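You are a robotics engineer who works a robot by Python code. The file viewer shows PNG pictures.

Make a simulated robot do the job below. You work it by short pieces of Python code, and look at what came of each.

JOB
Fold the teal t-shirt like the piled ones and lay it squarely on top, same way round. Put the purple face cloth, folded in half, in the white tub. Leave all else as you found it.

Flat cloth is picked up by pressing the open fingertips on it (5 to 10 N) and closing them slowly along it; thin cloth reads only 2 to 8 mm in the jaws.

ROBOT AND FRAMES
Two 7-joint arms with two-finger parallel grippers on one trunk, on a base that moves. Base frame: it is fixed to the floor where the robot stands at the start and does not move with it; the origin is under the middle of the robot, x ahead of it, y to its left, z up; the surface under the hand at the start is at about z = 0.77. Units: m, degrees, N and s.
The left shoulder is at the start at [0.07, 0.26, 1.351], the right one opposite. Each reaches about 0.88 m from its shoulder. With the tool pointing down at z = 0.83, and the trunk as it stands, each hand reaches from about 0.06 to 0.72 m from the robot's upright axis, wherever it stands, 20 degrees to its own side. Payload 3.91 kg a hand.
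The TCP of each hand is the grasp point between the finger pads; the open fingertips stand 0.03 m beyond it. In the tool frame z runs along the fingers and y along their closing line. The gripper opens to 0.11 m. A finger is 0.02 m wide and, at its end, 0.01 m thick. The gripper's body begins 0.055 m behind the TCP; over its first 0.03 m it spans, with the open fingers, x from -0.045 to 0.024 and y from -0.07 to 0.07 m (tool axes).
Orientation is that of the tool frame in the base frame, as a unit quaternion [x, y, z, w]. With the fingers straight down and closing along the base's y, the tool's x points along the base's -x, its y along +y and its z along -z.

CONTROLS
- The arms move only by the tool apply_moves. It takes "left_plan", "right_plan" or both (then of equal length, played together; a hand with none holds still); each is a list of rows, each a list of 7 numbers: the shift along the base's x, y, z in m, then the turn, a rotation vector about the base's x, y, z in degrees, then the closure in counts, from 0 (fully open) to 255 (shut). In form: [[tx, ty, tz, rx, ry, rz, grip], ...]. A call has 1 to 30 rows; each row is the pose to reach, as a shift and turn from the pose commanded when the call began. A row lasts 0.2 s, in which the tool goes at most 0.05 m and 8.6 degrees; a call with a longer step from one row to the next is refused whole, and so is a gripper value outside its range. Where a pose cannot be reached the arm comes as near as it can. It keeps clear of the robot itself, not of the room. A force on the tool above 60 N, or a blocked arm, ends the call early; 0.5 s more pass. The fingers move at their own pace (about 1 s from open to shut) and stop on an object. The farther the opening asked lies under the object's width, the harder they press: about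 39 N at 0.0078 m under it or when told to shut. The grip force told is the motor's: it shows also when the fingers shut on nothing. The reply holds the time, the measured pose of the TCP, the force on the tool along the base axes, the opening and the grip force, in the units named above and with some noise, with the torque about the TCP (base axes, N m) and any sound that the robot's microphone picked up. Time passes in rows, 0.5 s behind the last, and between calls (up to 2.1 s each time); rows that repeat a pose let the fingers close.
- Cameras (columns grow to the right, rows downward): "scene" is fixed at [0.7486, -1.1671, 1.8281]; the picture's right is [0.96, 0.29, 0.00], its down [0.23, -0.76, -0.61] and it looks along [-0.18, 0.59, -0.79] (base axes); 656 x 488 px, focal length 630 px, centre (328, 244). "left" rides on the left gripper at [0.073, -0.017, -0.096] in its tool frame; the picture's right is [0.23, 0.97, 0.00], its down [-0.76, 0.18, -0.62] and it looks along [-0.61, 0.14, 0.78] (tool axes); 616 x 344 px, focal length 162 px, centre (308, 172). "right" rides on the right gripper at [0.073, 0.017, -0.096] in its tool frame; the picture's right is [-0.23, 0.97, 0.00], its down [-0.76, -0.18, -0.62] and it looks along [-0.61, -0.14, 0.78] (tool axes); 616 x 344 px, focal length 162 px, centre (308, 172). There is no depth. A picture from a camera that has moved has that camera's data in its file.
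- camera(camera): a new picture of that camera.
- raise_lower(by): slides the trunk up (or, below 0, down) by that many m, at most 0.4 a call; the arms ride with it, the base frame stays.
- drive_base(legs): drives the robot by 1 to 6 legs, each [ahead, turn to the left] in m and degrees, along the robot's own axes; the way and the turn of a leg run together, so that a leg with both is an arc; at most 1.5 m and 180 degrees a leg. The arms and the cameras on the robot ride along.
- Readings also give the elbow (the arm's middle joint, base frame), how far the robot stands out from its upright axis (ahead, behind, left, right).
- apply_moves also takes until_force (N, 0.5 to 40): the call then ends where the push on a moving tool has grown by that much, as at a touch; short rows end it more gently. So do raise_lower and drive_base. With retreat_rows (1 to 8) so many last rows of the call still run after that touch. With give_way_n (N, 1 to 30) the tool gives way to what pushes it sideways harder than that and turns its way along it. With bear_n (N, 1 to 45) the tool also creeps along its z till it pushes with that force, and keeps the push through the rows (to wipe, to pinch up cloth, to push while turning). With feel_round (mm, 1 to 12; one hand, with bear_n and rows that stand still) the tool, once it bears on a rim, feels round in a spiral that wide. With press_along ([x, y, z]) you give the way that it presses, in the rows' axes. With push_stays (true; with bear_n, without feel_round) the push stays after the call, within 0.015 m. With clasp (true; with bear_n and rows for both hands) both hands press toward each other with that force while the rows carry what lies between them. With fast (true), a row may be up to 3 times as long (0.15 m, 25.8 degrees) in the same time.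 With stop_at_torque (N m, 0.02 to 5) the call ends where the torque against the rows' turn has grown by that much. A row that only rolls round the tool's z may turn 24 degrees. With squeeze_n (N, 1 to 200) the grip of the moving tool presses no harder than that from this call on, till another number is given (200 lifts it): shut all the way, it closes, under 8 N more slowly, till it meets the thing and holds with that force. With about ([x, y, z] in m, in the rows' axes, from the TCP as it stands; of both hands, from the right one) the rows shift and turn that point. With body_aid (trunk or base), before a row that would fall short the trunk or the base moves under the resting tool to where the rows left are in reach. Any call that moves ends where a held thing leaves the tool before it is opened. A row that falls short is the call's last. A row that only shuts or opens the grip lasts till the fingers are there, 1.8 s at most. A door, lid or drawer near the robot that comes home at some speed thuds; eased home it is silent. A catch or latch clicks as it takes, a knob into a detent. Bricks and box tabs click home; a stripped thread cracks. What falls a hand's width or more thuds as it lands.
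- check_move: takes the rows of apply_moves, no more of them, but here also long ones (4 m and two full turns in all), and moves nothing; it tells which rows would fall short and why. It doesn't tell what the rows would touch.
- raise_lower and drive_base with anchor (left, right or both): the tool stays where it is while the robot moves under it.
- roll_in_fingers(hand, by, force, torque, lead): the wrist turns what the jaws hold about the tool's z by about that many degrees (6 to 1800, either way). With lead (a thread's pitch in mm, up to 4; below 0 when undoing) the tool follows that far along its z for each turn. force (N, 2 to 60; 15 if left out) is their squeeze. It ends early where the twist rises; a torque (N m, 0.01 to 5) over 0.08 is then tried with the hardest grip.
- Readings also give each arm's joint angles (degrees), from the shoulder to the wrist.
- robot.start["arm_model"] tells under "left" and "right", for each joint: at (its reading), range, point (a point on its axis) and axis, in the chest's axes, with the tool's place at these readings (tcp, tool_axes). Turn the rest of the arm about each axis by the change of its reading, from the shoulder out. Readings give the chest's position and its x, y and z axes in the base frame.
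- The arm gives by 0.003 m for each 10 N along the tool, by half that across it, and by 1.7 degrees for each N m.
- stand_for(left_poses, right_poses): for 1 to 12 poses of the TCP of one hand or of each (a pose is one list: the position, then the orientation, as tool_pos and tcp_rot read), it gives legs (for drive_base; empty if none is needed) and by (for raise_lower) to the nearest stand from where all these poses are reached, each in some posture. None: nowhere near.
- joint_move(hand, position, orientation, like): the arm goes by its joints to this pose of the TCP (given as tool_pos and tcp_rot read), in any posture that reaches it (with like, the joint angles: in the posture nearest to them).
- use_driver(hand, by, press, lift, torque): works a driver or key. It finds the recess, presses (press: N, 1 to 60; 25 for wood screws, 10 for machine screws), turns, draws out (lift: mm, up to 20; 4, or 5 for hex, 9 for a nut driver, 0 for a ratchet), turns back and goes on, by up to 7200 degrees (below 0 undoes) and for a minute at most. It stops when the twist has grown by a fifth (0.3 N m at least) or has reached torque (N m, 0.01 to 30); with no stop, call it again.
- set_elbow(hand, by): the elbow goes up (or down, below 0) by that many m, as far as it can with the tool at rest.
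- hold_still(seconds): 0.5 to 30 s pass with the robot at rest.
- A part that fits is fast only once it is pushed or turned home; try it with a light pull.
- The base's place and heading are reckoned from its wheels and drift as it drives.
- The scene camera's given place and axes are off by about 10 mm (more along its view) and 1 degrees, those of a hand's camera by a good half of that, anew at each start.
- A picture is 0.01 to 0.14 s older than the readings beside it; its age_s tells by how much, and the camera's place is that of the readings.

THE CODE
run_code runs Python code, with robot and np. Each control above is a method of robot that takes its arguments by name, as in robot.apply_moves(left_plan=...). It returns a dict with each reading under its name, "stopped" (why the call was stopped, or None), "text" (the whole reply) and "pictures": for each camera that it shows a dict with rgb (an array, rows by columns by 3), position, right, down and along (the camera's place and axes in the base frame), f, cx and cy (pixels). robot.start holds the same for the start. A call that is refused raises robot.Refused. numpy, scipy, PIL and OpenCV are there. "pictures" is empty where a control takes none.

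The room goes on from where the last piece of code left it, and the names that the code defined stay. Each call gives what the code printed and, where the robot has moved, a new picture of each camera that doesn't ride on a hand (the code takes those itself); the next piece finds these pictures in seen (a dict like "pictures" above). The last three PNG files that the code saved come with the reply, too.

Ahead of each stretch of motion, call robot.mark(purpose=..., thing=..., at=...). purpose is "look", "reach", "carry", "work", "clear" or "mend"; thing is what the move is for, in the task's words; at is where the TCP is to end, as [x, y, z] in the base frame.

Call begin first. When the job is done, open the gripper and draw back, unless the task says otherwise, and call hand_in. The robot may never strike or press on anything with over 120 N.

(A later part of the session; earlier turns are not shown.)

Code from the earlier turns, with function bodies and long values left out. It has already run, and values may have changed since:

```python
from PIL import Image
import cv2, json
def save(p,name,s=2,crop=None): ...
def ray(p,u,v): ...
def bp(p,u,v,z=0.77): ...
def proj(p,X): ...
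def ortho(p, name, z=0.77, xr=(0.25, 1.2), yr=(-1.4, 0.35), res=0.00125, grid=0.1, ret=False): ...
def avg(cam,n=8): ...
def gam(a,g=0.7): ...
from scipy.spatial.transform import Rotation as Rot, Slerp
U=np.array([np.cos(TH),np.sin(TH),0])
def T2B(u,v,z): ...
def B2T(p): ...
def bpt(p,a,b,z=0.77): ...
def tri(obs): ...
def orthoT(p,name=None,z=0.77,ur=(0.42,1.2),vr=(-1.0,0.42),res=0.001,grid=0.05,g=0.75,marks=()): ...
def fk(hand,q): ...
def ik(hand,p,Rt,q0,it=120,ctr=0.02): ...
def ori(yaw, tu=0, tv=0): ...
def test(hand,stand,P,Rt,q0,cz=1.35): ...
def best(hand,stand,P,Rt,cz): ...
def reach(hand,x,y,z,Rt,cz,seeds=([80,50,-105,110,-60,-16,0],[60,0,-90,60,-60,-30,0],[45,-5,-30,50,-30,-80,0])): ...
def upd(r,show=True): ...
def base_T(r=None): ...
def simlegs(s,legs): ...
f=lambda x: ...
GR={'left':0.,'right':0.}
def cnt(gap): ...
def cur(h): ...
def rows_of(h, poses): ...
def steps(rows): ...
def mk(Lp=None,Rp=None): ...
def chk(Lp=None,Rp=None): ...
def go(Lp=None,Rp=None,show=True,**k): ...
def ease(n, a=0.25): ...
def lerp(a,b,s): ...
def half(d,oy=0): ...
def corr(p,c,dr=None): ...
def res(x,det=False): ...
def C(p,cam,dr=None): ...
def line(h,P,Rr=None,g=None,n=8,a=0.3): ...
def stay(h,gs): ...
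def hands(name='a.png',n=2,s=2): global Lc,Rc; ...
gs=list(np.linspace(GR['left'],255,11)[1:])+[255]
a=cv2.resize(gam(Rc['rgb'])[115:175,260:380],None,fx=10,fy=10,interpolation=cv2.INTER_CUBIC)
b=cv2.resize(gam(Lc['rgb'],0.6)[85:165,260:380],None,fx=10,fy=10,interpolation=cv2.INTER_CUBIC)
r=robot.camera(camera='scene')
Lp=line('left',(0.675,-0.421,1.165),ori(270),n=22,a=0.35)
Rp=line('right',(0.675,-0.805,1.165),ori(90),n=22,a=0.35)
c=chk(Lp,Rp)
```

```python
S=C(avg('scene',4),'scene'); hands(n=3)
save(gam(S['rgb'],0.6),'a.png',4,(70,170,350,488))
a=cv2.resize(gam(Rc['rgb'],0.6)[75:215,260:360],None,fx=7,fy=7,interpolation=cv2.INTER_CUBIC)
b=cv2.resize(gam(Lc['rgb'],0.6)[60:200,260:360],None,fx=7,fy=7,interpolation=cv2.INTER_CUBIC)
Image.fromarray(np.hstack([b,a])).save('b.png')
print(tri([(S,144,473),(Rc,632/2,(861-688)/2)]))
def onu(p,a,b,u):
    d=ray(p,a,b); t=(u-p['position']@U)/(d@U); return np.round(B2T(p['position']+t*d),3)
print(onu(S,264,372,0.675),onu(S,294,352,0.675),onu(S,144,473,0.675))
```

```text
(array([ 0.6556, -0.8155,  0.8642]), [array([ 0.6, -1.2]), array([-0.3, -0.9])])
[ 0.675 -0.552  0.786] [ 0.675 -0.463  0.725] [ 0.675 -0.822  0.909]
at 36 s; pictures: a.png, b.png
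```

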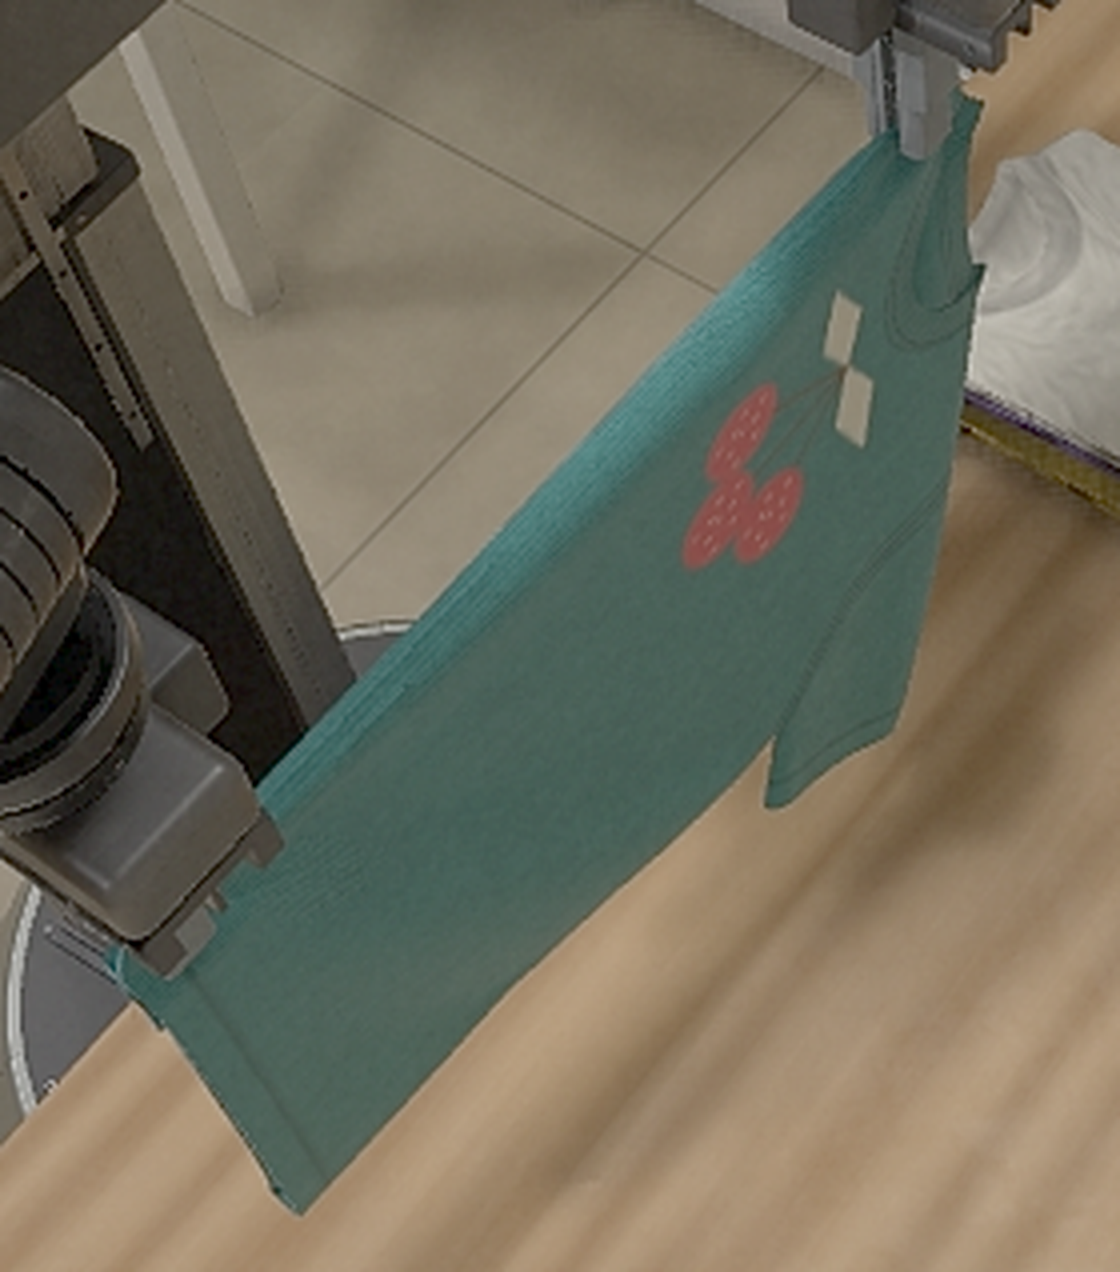

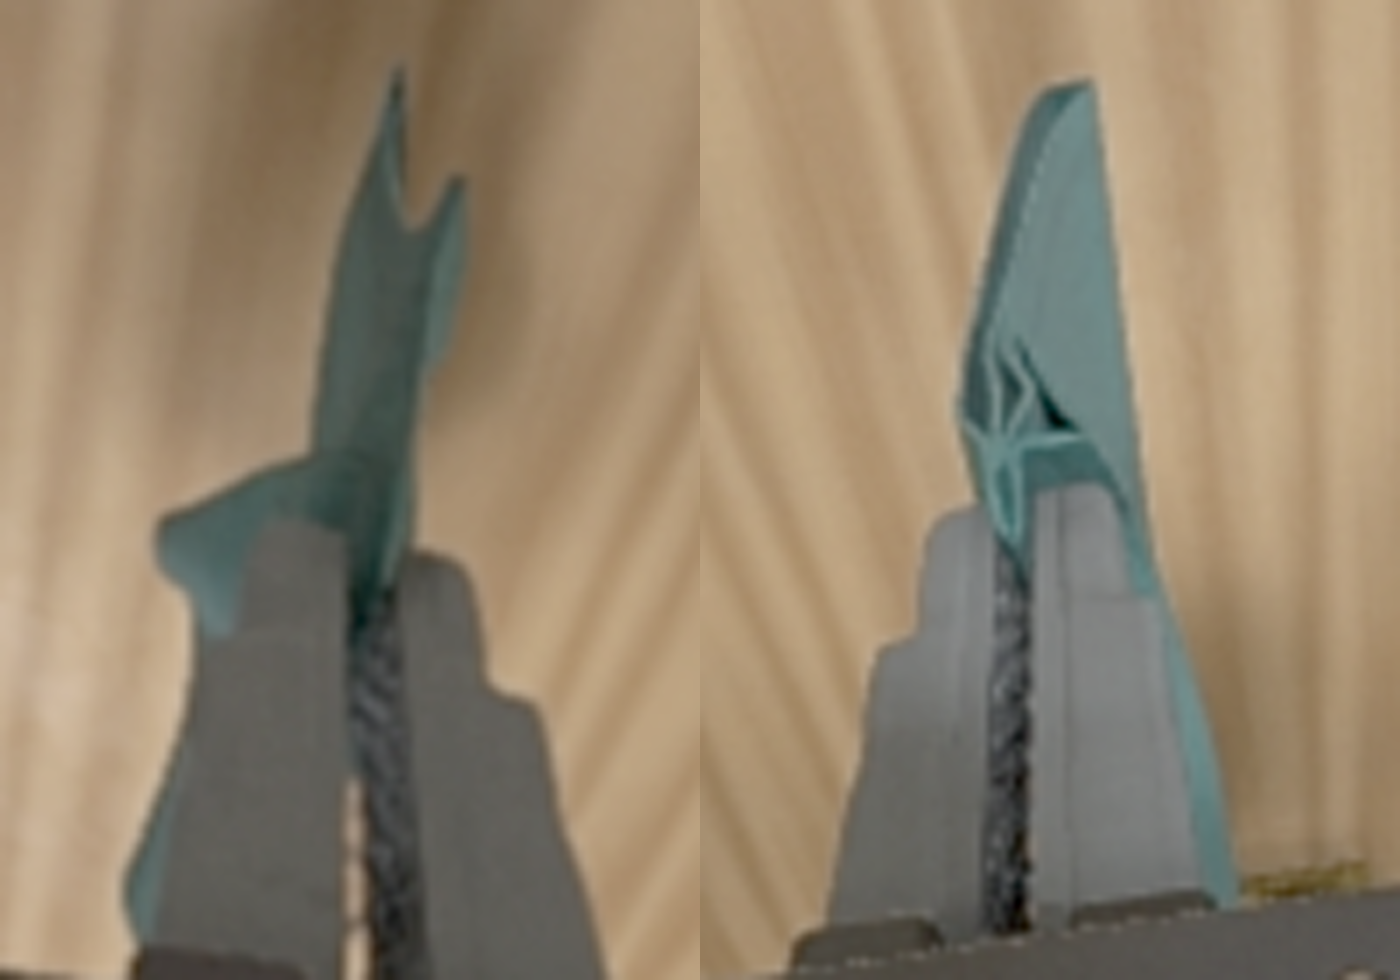

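```python
from scipy.interpolate import PchipInterpolator
def curve(keys,n,a=0.2):
    K=np.array(keys,float); d=np.r_[0,np.cumsum(np.linalg.norm(np.diff(K[:,:3],axis=0),axis=1))]
    return PchipInterpolator(d/d[-1],K)(ease(n,a))
K=curve([(0.675,0,1.163),(0.682,0,1.138),(0.72,0,1.112),(0.77,0,1.075),(0.82,0,1.033),(0.875,0,0.982),(0.928,0,0.932)],24)
Lp=[((k[0],-0.421,k[2]),ori(270),255) for k in K]; Rp=[((k[0],-0.805,k[2]),ori(90),255) for k in K]
c=chk(Lp,Rp)
if 'every row' in c['text']:
    robot.mark(purpose='work',thing='teal t-shirt',at=T2B(0.928,-0.421,0.932).tolist())
    go(Lp,Rp); hands(); S=C(avg('scene',3),'scene'); save(gam(S['rgb'],0.6),'b.png',3.5,(150,200,500,488))
```

```text
{'left_plan': (24, (np.float64(0.018), np.float64(0.35))), 'right_plan': (24, (np.float64(0.018), np.float64(0.24)))}
every row is in reach
t=41.6 stop=None
 l T=[0.9281, -0.4215, 0.9318] F=[0.3, -0.5, -0.4] gap=0.0044 gf=5.9 q=[85, -1, -128, 48, -58, 20, 53]
 r T=[0.9284, -0.8052, 0.9321] F=[-0.2, 0.8, -0.7] gap=0.0032 gf=39.3 q=[88, 19, -126, 66, -55, 12, 55]
  > left joints allow a turn about the tool's z of: [240.0, -150.0]
  > right joints allow a turn about the tool's z of: [140.0, -240.0]
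at 42 s; pictures: scene, a.png, b.png
```

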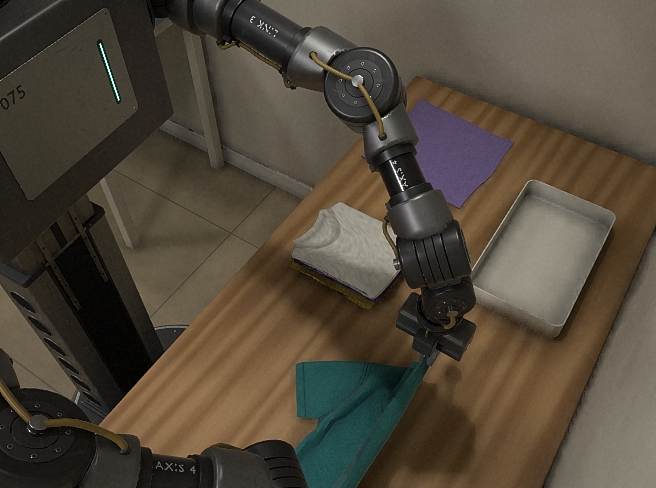

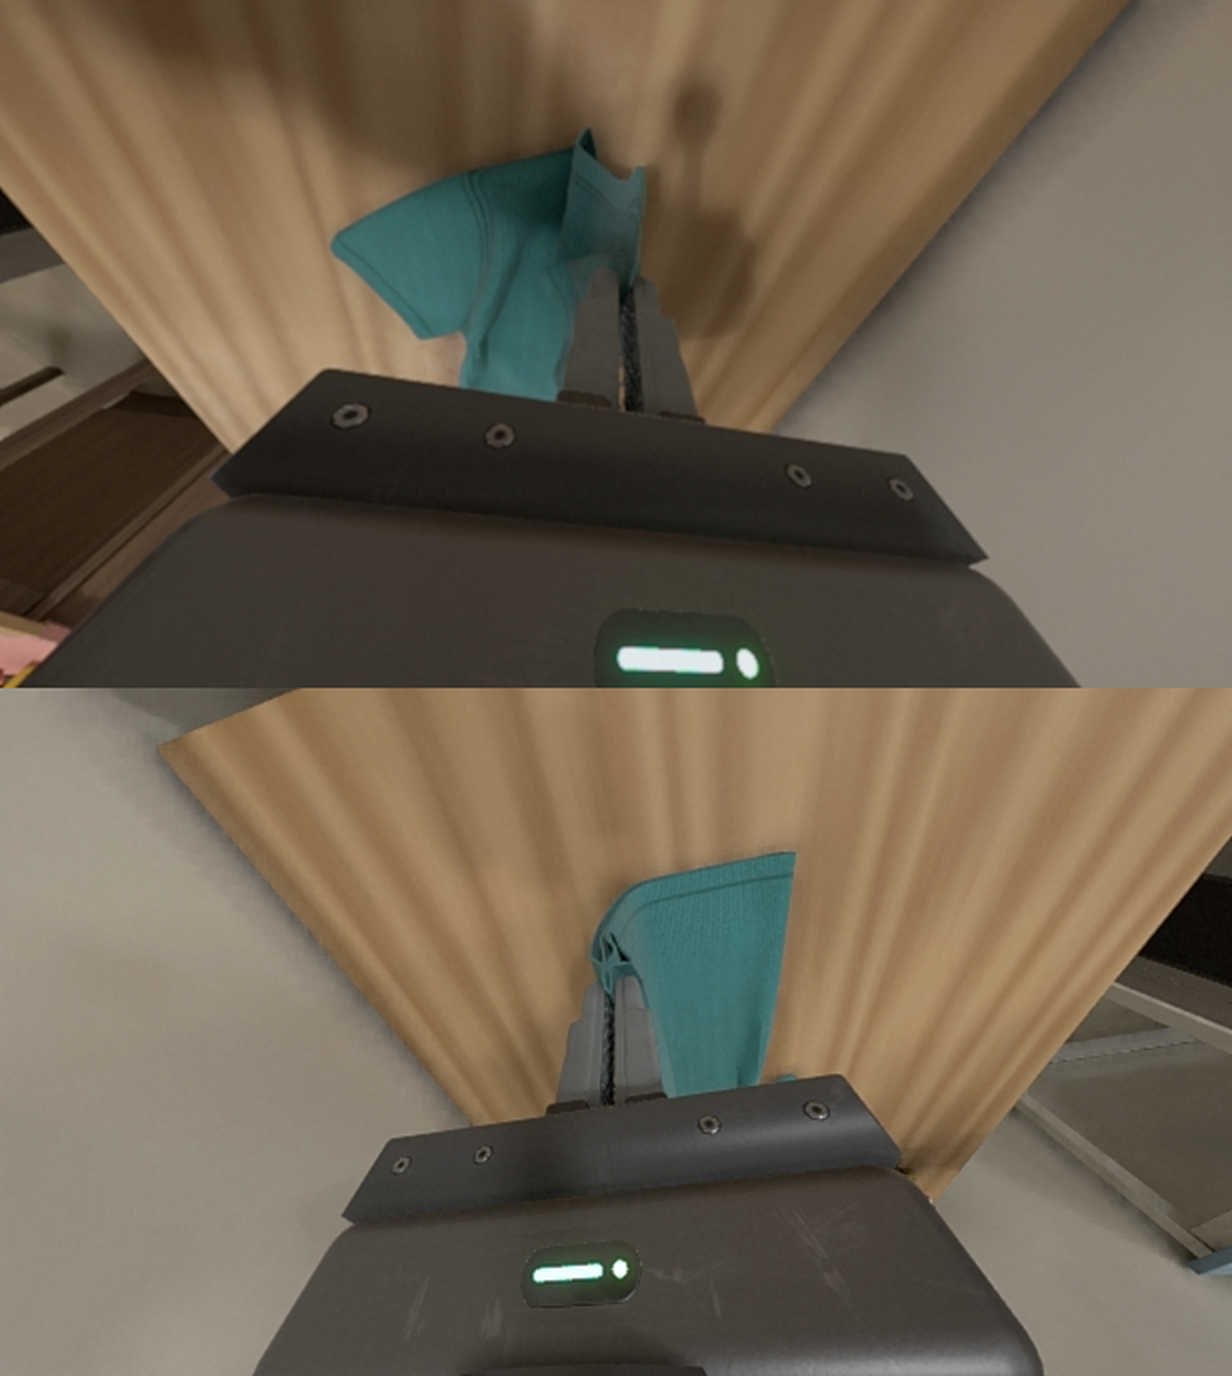

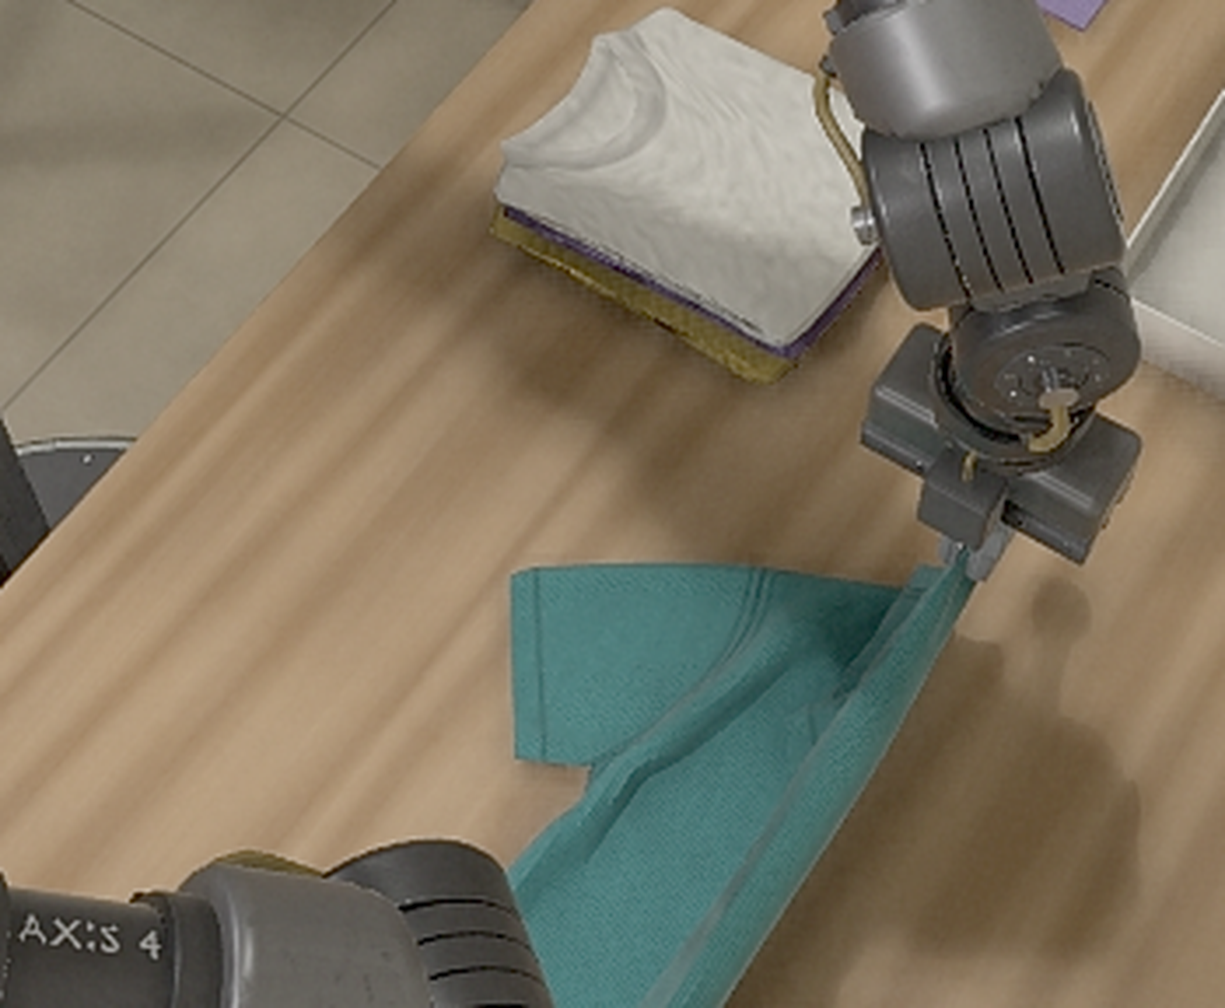

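```python
kw=dict(z=0.772,ur=(0.62,1.05),vr=(-0.87,-0.32),res=0.0008,grid=0.05,g=0.6)
Image.fromarray(np.vstack([np.hstack([orthoT(Lc,**kw),orthoT(Rc,**kw)]),np.hstack([orthoT(S,**kw),orthoT(S,**kw)*0])])).save('a.png')
save(gam(Lc['rgb'],0.55),'b.png',7,(155,55,345,205))
print(bpt(Rc,795/2,(853-688)/2,0.772),bpt(Lc,332/2,243/2,0.772),bpt(Lc,463/2,331/2,0.772),bpt(Lc,420/2,338/2,0.772))
print(tri([(S,150+968/3.5,200+552/3.5),(Lc,625/2,295/2)]))
```

```text
[ 0.794  -0.8179  0.772 ] [ 0.7116 -0.499   0.772 ] [ 0.809  -0.5635  0.772 ] [ 0.7679 -0.582   0.772 ]
(array([ 0.9271, -0.4207,  0.9033]), [array([1.1, 0.3]), array([-2.2,  0.1])])
at 42 s; pictures: a.png, b.png
```

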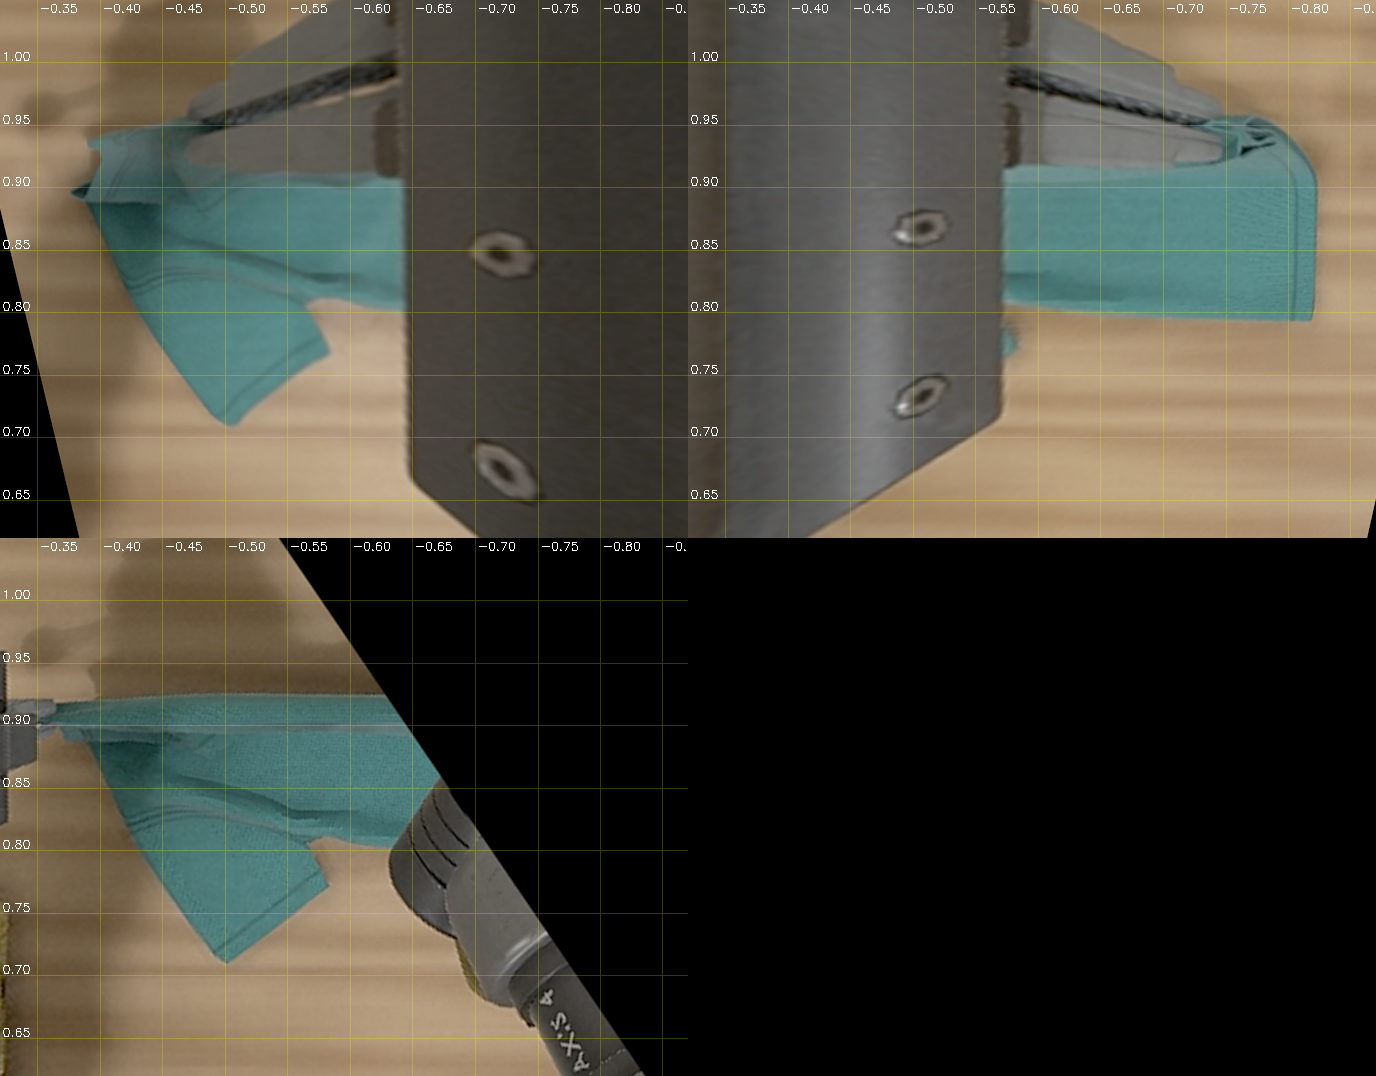

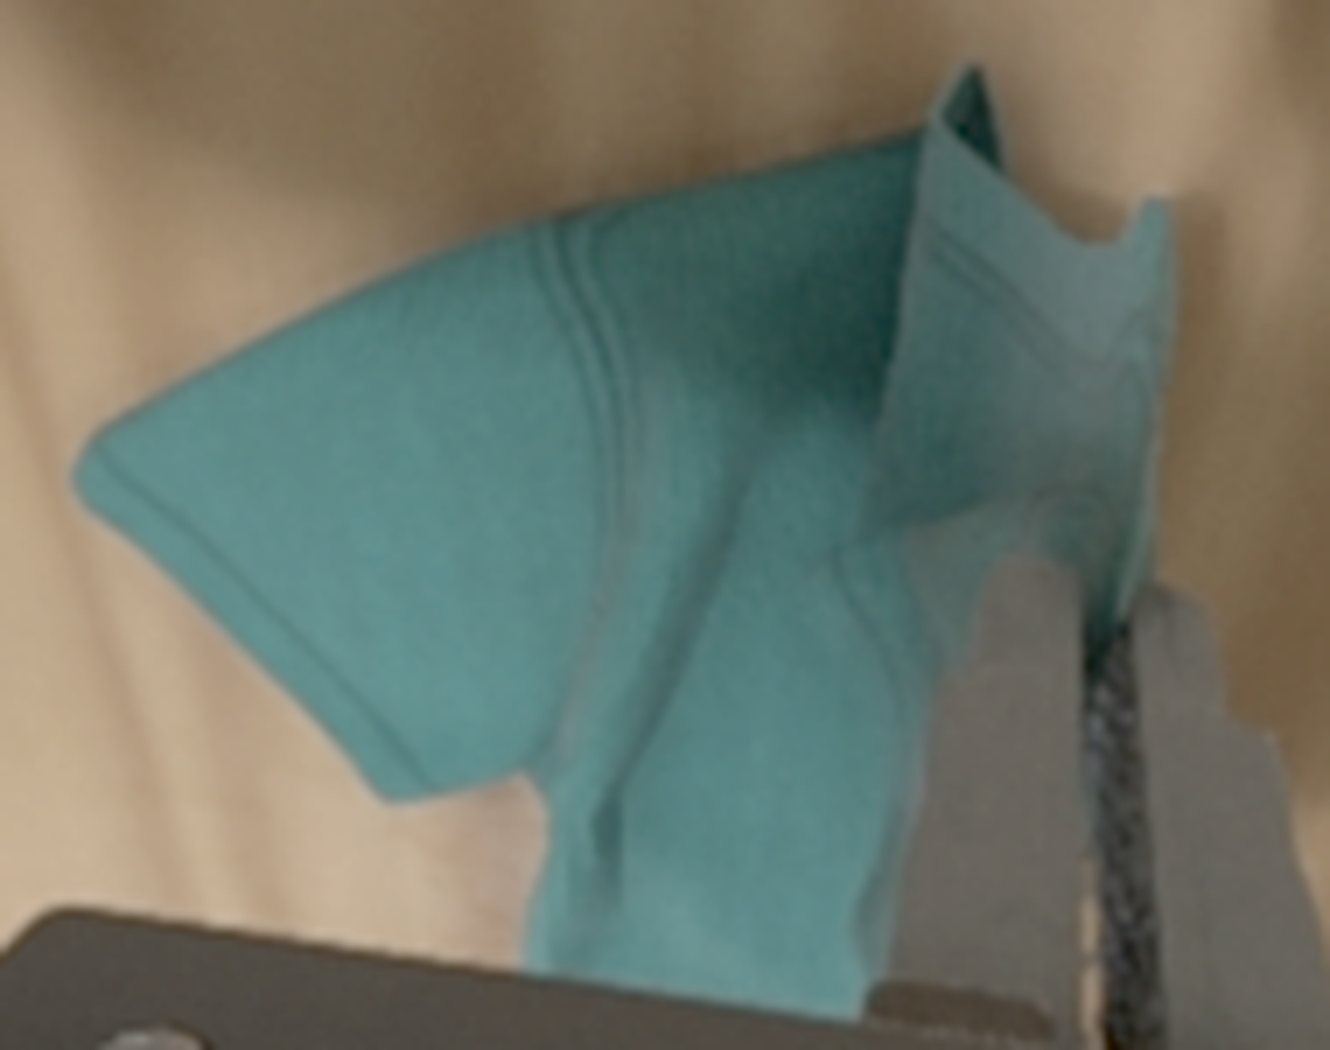

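```python
def tip(u,v,h,Rr,g,z0=0.770):
    return (np.array([u,v,z0+h])-0.03*B2T(Rr.apply([0,0,1])),Rr,g)
K=curve([(0.928,0,0.132,0),(0.895,0,0.155,0),(0.86,0,0.161,-3),(0.81,0,0.137,-12),(0.765,0,0.092,-22),(0.727,0,0.04,-30)],20)
Lp=[tip(k[0],-0.421,k[2],ori(270,k[3]),255) for k in K]; Rp=[tip(k[0],-0.805,k[2],ori(90,k[3]),255) for k in K]
c=chk(Lp,Rp)
if 'every row' in c['text']:
    robot.mark(purpose='work',thing='teal t-shirt',at=T2B(0.693,-0.421,0.81).tolist())
    go(Lp,Rp); hands(); S=C(avg('scene',3),'scene')
    kw=dict(z=0.78,ur=(0.6,1.0),vr=(-0.87,-0.32),res=0.0008,grid=0.05,g=0.6)
    Image.fromarray(np.vstack([np.hstack([orthoT(Lc,**kw),orthoT(Rc,**kw)]),np.hstack([orthoT(S,**kw),orthoT(S,**kw)*0])])).save('b.png')
```

```text
{'left_plan': (20, (np.float64(0.0173), np.float64(2.69))), 'right_plan': (20, (np.float64(0.0173), np.float64(2.69)))}
every row is in reach
t=46.5 stop=None
 l T=[0.7121, -0.421, 0.8368] F=[0.2, 1.4, 0.4] gap=0.0042 gf=5.6 q=[66, 18, -124, 108, -47, -63, 76]
 r T=[0.7116, -0.8055, 0.8361] F=[-0.1, 1.5, -0.4] gap=0.0032 gf=38.6 q=[62, 37, -124, 115, -27, -67, 55]
  > left joints allow a turn about the tool's z of: [270.0, -290.0]
  > right joints allow a turn about the tool's z of: [280.0, -250.0]
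at 47 s; pictures: scene, a.png, b.png
```

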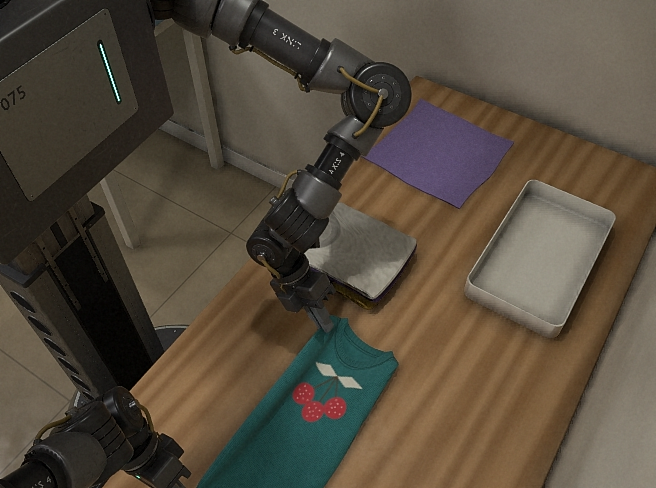

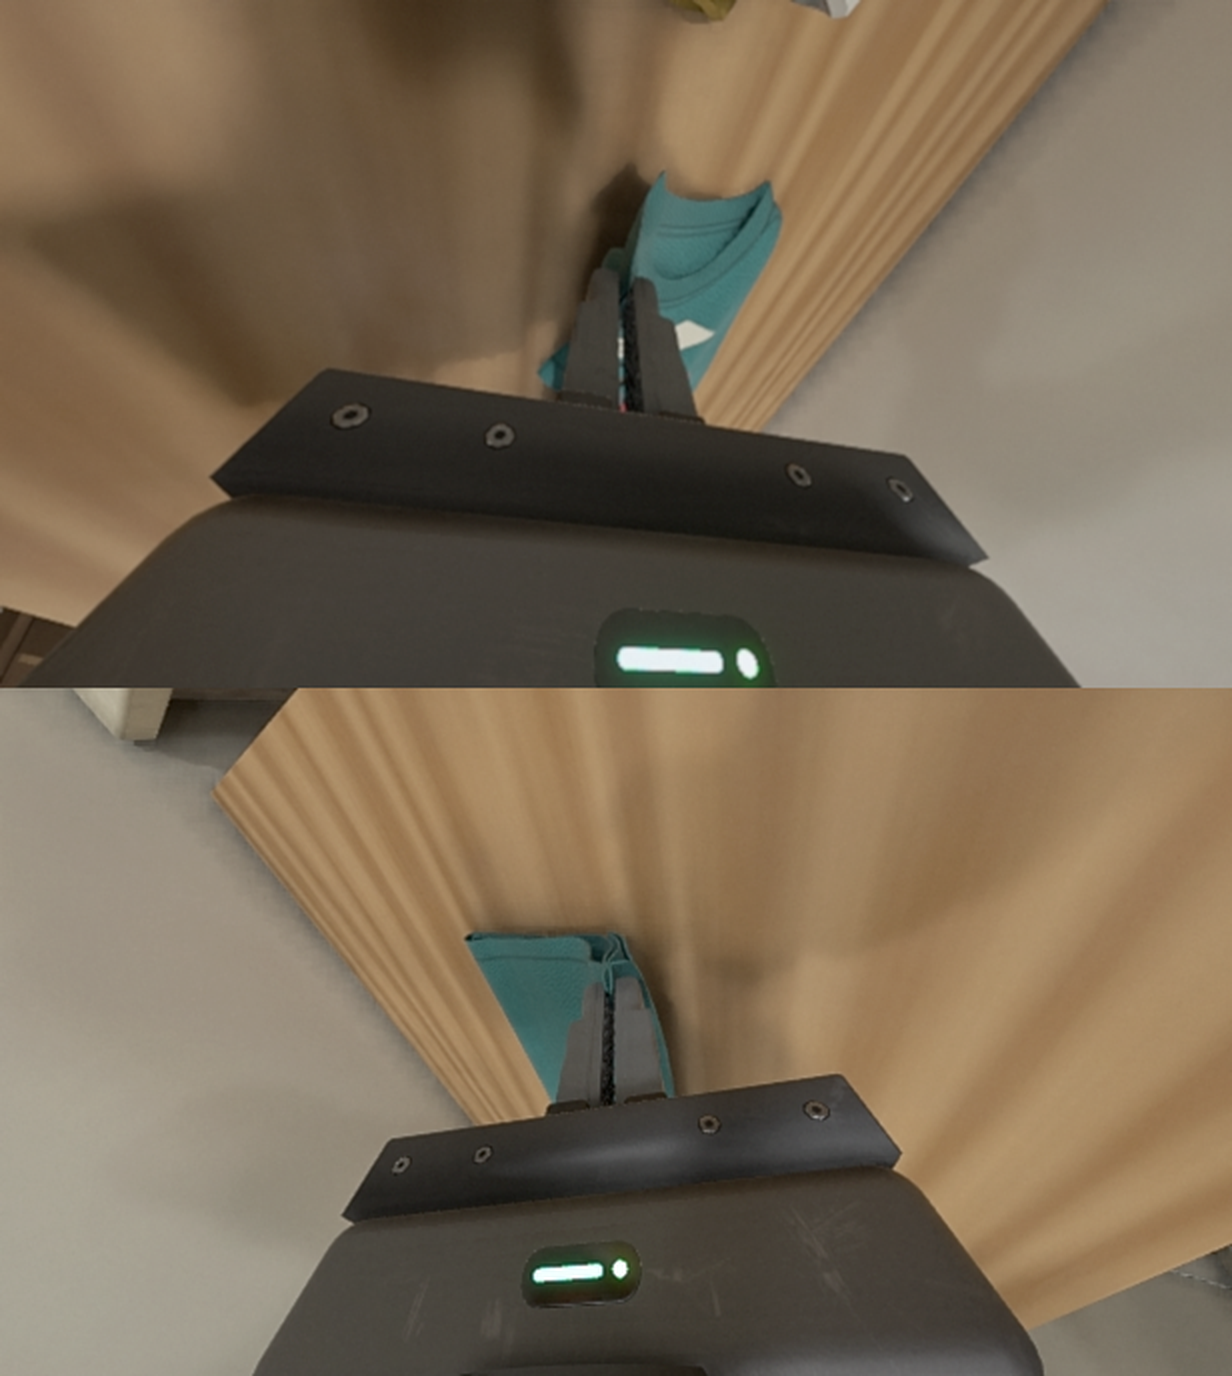

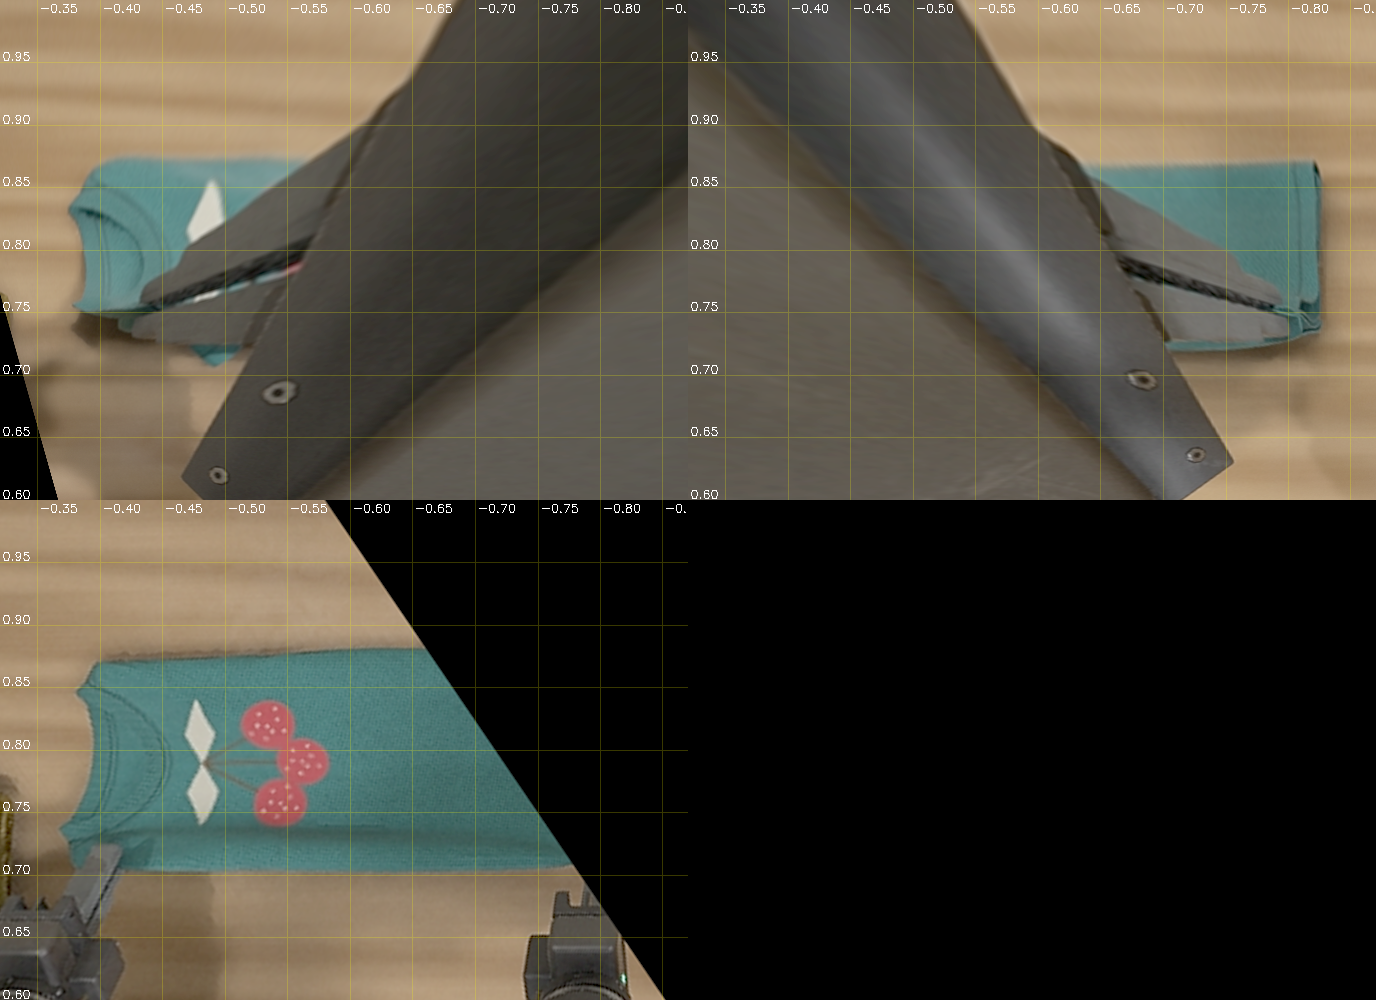

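```python
def both(K,gs):
    return [tip(k[0],-0.421,k[2],ori(270,k[3]),g) for k,g in zip(K,gs)],[tip(k[0],-0.805,k[2],ori(90,k[3]),g) for k,g in zip(K,gs)]
K=curve([(0.727,0,0.04,-30),(0.718,0,0.025,-30),(0.714,0,0.014,-30)],4)
robot.mark(purpose='work',thing='teal t-shirt',at=T2B(0.699,-0.421,0.81).tolist())
go(*both(K,[255]*4),show=False)
robot.mark(purpose='clear',thing='teal t-shirt',at=T2B(0.65,-0.421,0.88).tolist())
g=cnt(0.028)
K=[(0.713,0,0.017,-30),(0.713,0,0.018,-30),(0.712,0,0.018,-30),(0.705,0,0.02,-30),(0.694,0,0.025,-30),(0.682,0,0.034,-29),(0.673,0,0.048,-26),(0.669,0,0.064,-22),(0.668,0,0.08,-18),(0.668,0,0.09,-15)]
go(*both(K,[g]*len(K)))
hands(); S=C(avg('scene',3),'scene')
kw=dict(z=0.78,ur=(0.6,1.0),vr=(-0.87,-0.32),res=0.0008,grid=0.05,g=0.6)
Image.fromarray(np.vstack([np.hstack([orthoT(Lc,**kw),orthoT(Rc,**kw)]),np.hstack([orthoT(S,**kw),orthoT(S,**kw)*0])])).save('b.png')
```

```text
t=50.6 stop=None
 l T=[0.6597, -0.4218, 0.8892] F=[0.4, 1.3, 0.7] gap=0.0284 gf=0.0 q=[70, 17, -114, 120, -76, -47, 100]
 r T=[0.6599, -0.8046, 0.8891] F=[-0.2, 0.1, -0.6] gap=0.0282 gf=0.0 q=[58, 37, -100, 127, -83, -54, 94]
  > left joints allow a turn about the tool's z of: [280.0, -70.0]
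  > right joints allow a turn about the tool's z of: [80.0, -260.0]
at 51 s; pictures: scene, a.png, b.png
```

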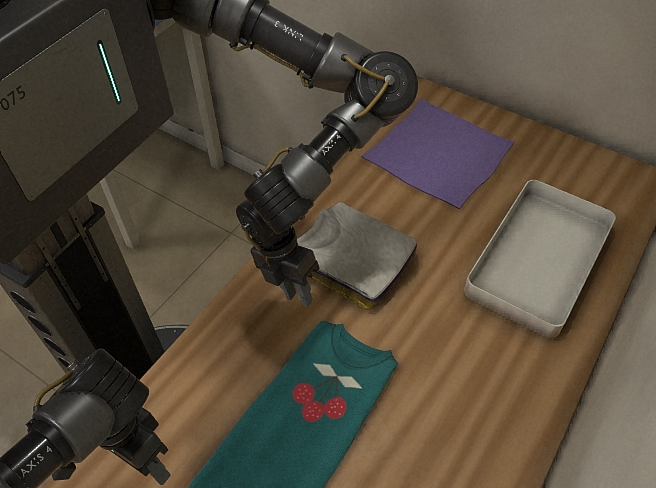

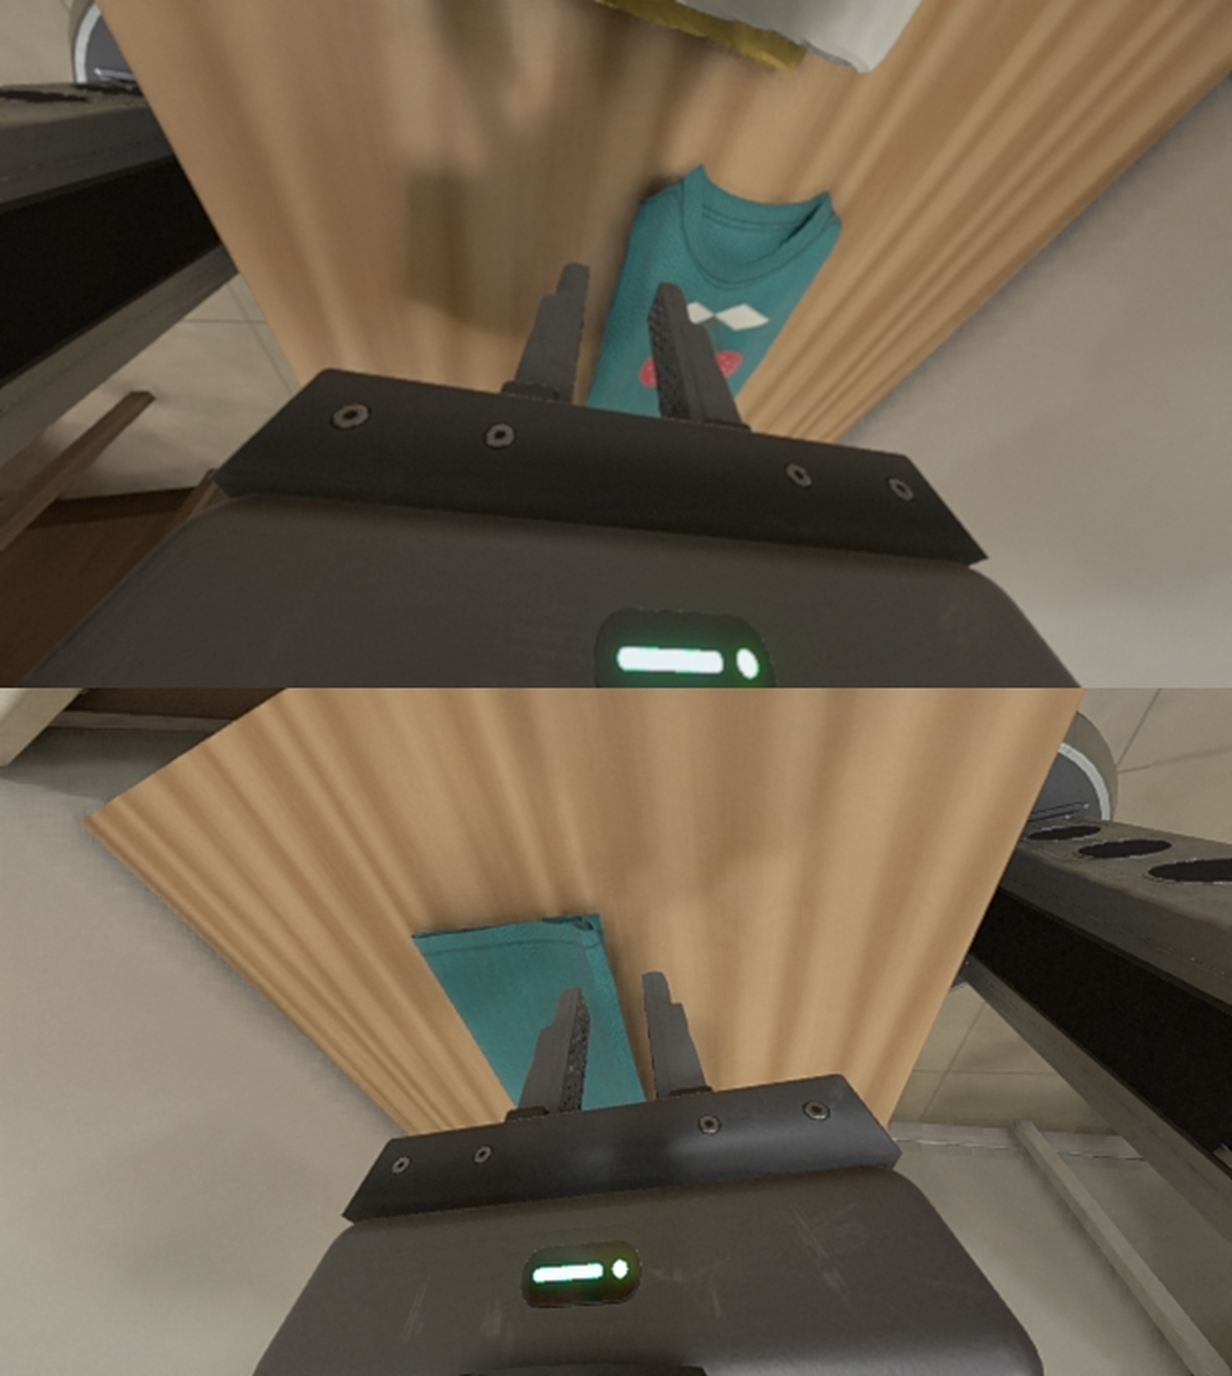

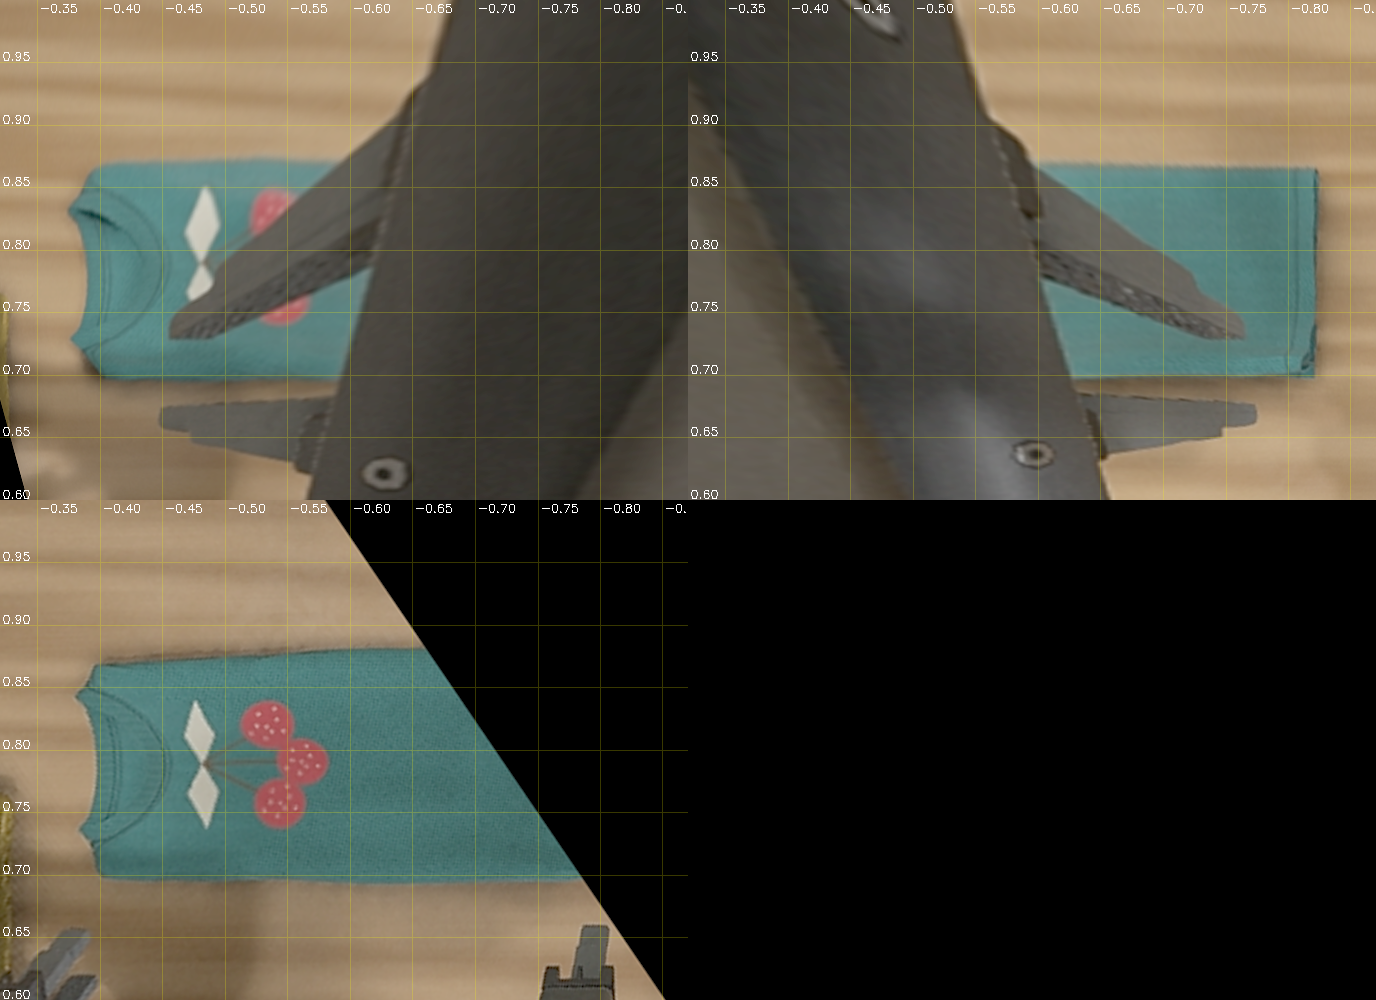

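```python
def emu(stand,poses):
    s=base_T(); dh=s[2]-stand[2]; Rz=Rot.from_euler('z',dh,degrees=True); out=[]
    for P,Rr,g in poses:
        d=Rz.apply([P[0]-stand[0],P[1]-stand[1],0]); out.append((np.array([s[0]+d[0],s[1]+d[1],P[2]]),Rz*Rr,g))
    return out
A=(0.27,-0.37,-31); B=(0.27,-0.37,15); g=cnt(0.05)
def seq(A,B,lean=0):
    Lp=emu(A,[((0.856,-0.607,0.89),ori(180,lean),g),((0.856,-0.607,0.803),ori(180,lean),g),((0.856,-0.607,1.05),ori(180,lean),g)])
    Rp=emu(A,[((0.718,-0.607,0.89),ori(0,-lean),g),((0.718,-0.607,0.803),ori(0,-lean),g),((0.718,-0.607,1.05),ori(0,-lean),g)])
    K=[(0.55,0.28,25),(0.62,0.20,28),(0.755,0.065,30)]
    Lp+=emu(B,[tip(k[0],-0.171,k[1],ori(270,k[2],lean),g) for k in K]); Rp+=emu(B,[tip(k[0],-0.309,k[1],ori(90,k[2],-lean),g) for k in K])
    return Lp,Rp
for lean in (0,8):
    chk(*seq(A,B,lean))
```

```text
{'left_plan': (6, (np.float64(0.292), np.float64(57.27))), 'right_plan': (6, (np.float64(0.3136), np.float64(57.4)))}
left hand would fall short: row 2, 6 (row 2: the arm would meet the other arm; short by 0.049 m and 0.0 degrees; another posture of the arm reaches the last pose; with body_aid the robot looks for a place from which the rows are in reach)
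right hand would fall short: row 6 (row 6: the arm would meet the other arm; short by 0.069 m and 1.0 degrees; another posture of the arm reaches the last pose; with body_aid the robot looks for a place from which the rows are in reach)
{'left_plan': (6, (np.float64(0.2912), np.float64(58.81))), 'right_plan': (6, (np.float64(0.3136), np.float64(56.9)))}
left hand would fall short: row 2, 3, 6 (row 2: joint 3 at its end (1 is at the shoulder); short by 0.066 m and 0.0 degrees; another posture of the arm reaches the last pose; with body_aid the robot looks for a place from which the rows are in reach)
at 51 s; pictures: scene
```

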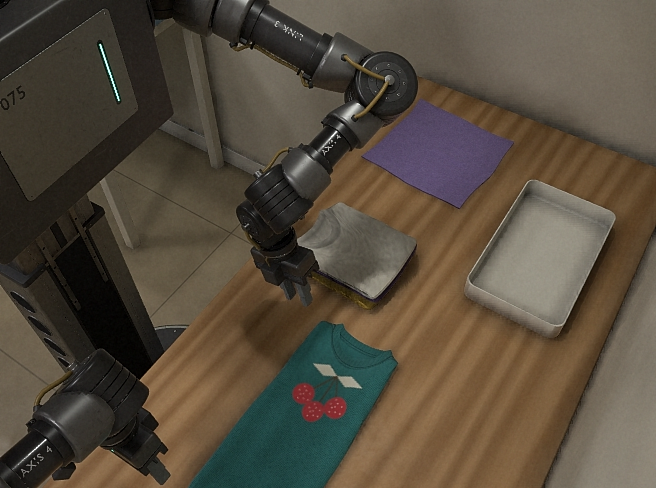

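```python
import re
def q_chk(Lp,Rp):
    t=robot.check_move(**mk(Lp,Rp))['text']
    return re.sub(r'; another posture[^)]*\)',')',re.sub(r'; with body_aid[^)]*\)',')',t.replace('(1 is at the shoulder)','')).replace('\n',' | '))
def up(ps,dz): return [(P+np.array([0,0,dz]),Rr,g) for P,Rr,g in ps]
def pinch_seq(A,ll,lr,dz,ul=0.856,ur=0.718):
    Lp=emu(A,[tip(ul,-0.607,h,ori(180,ll),g) for h in (0.09,0.003,0.12,0.26)])
    Rp=emu(A,[tip(ur,-0.607,h,ori(0,-lr),g) for h in (0.09,0.003,0.12,0.26)])
    return up(Lp,dz),up(Rp,dz)
for A_ in ((0.30,-0.586,-8),(0.32,-0.40,-30),(0.32,-0.40,-35)):
  for dz in (0,0.08):
    for ll,lr in ((0,0),(0,8),(0,15)):
        print(A_,dz,ll,lr,q_chk(*pinch_seq(A_,ll,lr,dz)))
```

```text
(0.3, -0.586, -8) 0 0 0 right hand would fall short: row 4 (row 4: joint 5, 7 at its end ; short by 0.123 m and 0.0 degrees; the last pose is in reach with the trunk moved by -0.05 m)
(0.3, -0.586, -8) 0 0 8 right hand would fall short: row 3, 4 (row 3: joint 5, 7 at its end ; short by 0.018 m and 0.0 degrees; the last pose is in reach with the trunk moved by -0.05 m)
(0.3, -0.586, -8) 0 0 15 right hand would fall short: row 1, 3, 4 (row 1: joint 5, 7 at its end ; short by 0.009 m and 3.0 degrees; the last pose is in reach with the trunk moved by -0.05 m)
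(0.3, -0.586, -8) 0.08 0 0 right hand would fall short: row 1, 3, 4 (row 1: joint 5, 7 at its end ; short by 0.028 m and 8.0 degrees)
(0.3, -0.586, -8) 0.08 0 8 right hand would fall short: row 1, 2, 3, 4 (row 1: joint 5, 7 at its end ; short by 0.059 m and 16.0 degrees)
(0.3, -0.586, -8) 0.08 0 15 right hand would fall short: row 1, 2, 3, 4 (row 1: joint 5, 7 at its end ; short by 0.084 m and 23.0 degrees)
(0.32, -0.4, -30) 0 0 0 every row is in reach
(0.32, -0.4, -30) 0 0 8 every row is in reach
(0.32, -0.4, -30) 0 0 15 every row is in reach
(0.32, -0.4, -30) 0.08 0 0 every row is in reach
(0.32, -0.4, -30) 0.08 0 8 every row is in reach
(0.32, -0.4, -30) 0.08 0 15 every row is in reach
(0.32, -0.4, -35) 0 0 0 every row is in reach
(0.32, -0.4, -35) 0 0 8 every row is in reach
(0.32, -0.4, -35) 0 0 15 every row is in reach
(0.32, -0.4, -35) 0.08 0 0 every row is in reach
(0.32, -0.4, -35) 0.08 0 8 every row is in reach
(0.32, -0.4, -35) 0.08 0 15 every row is in reach
at 51 s; pictures: scene
```

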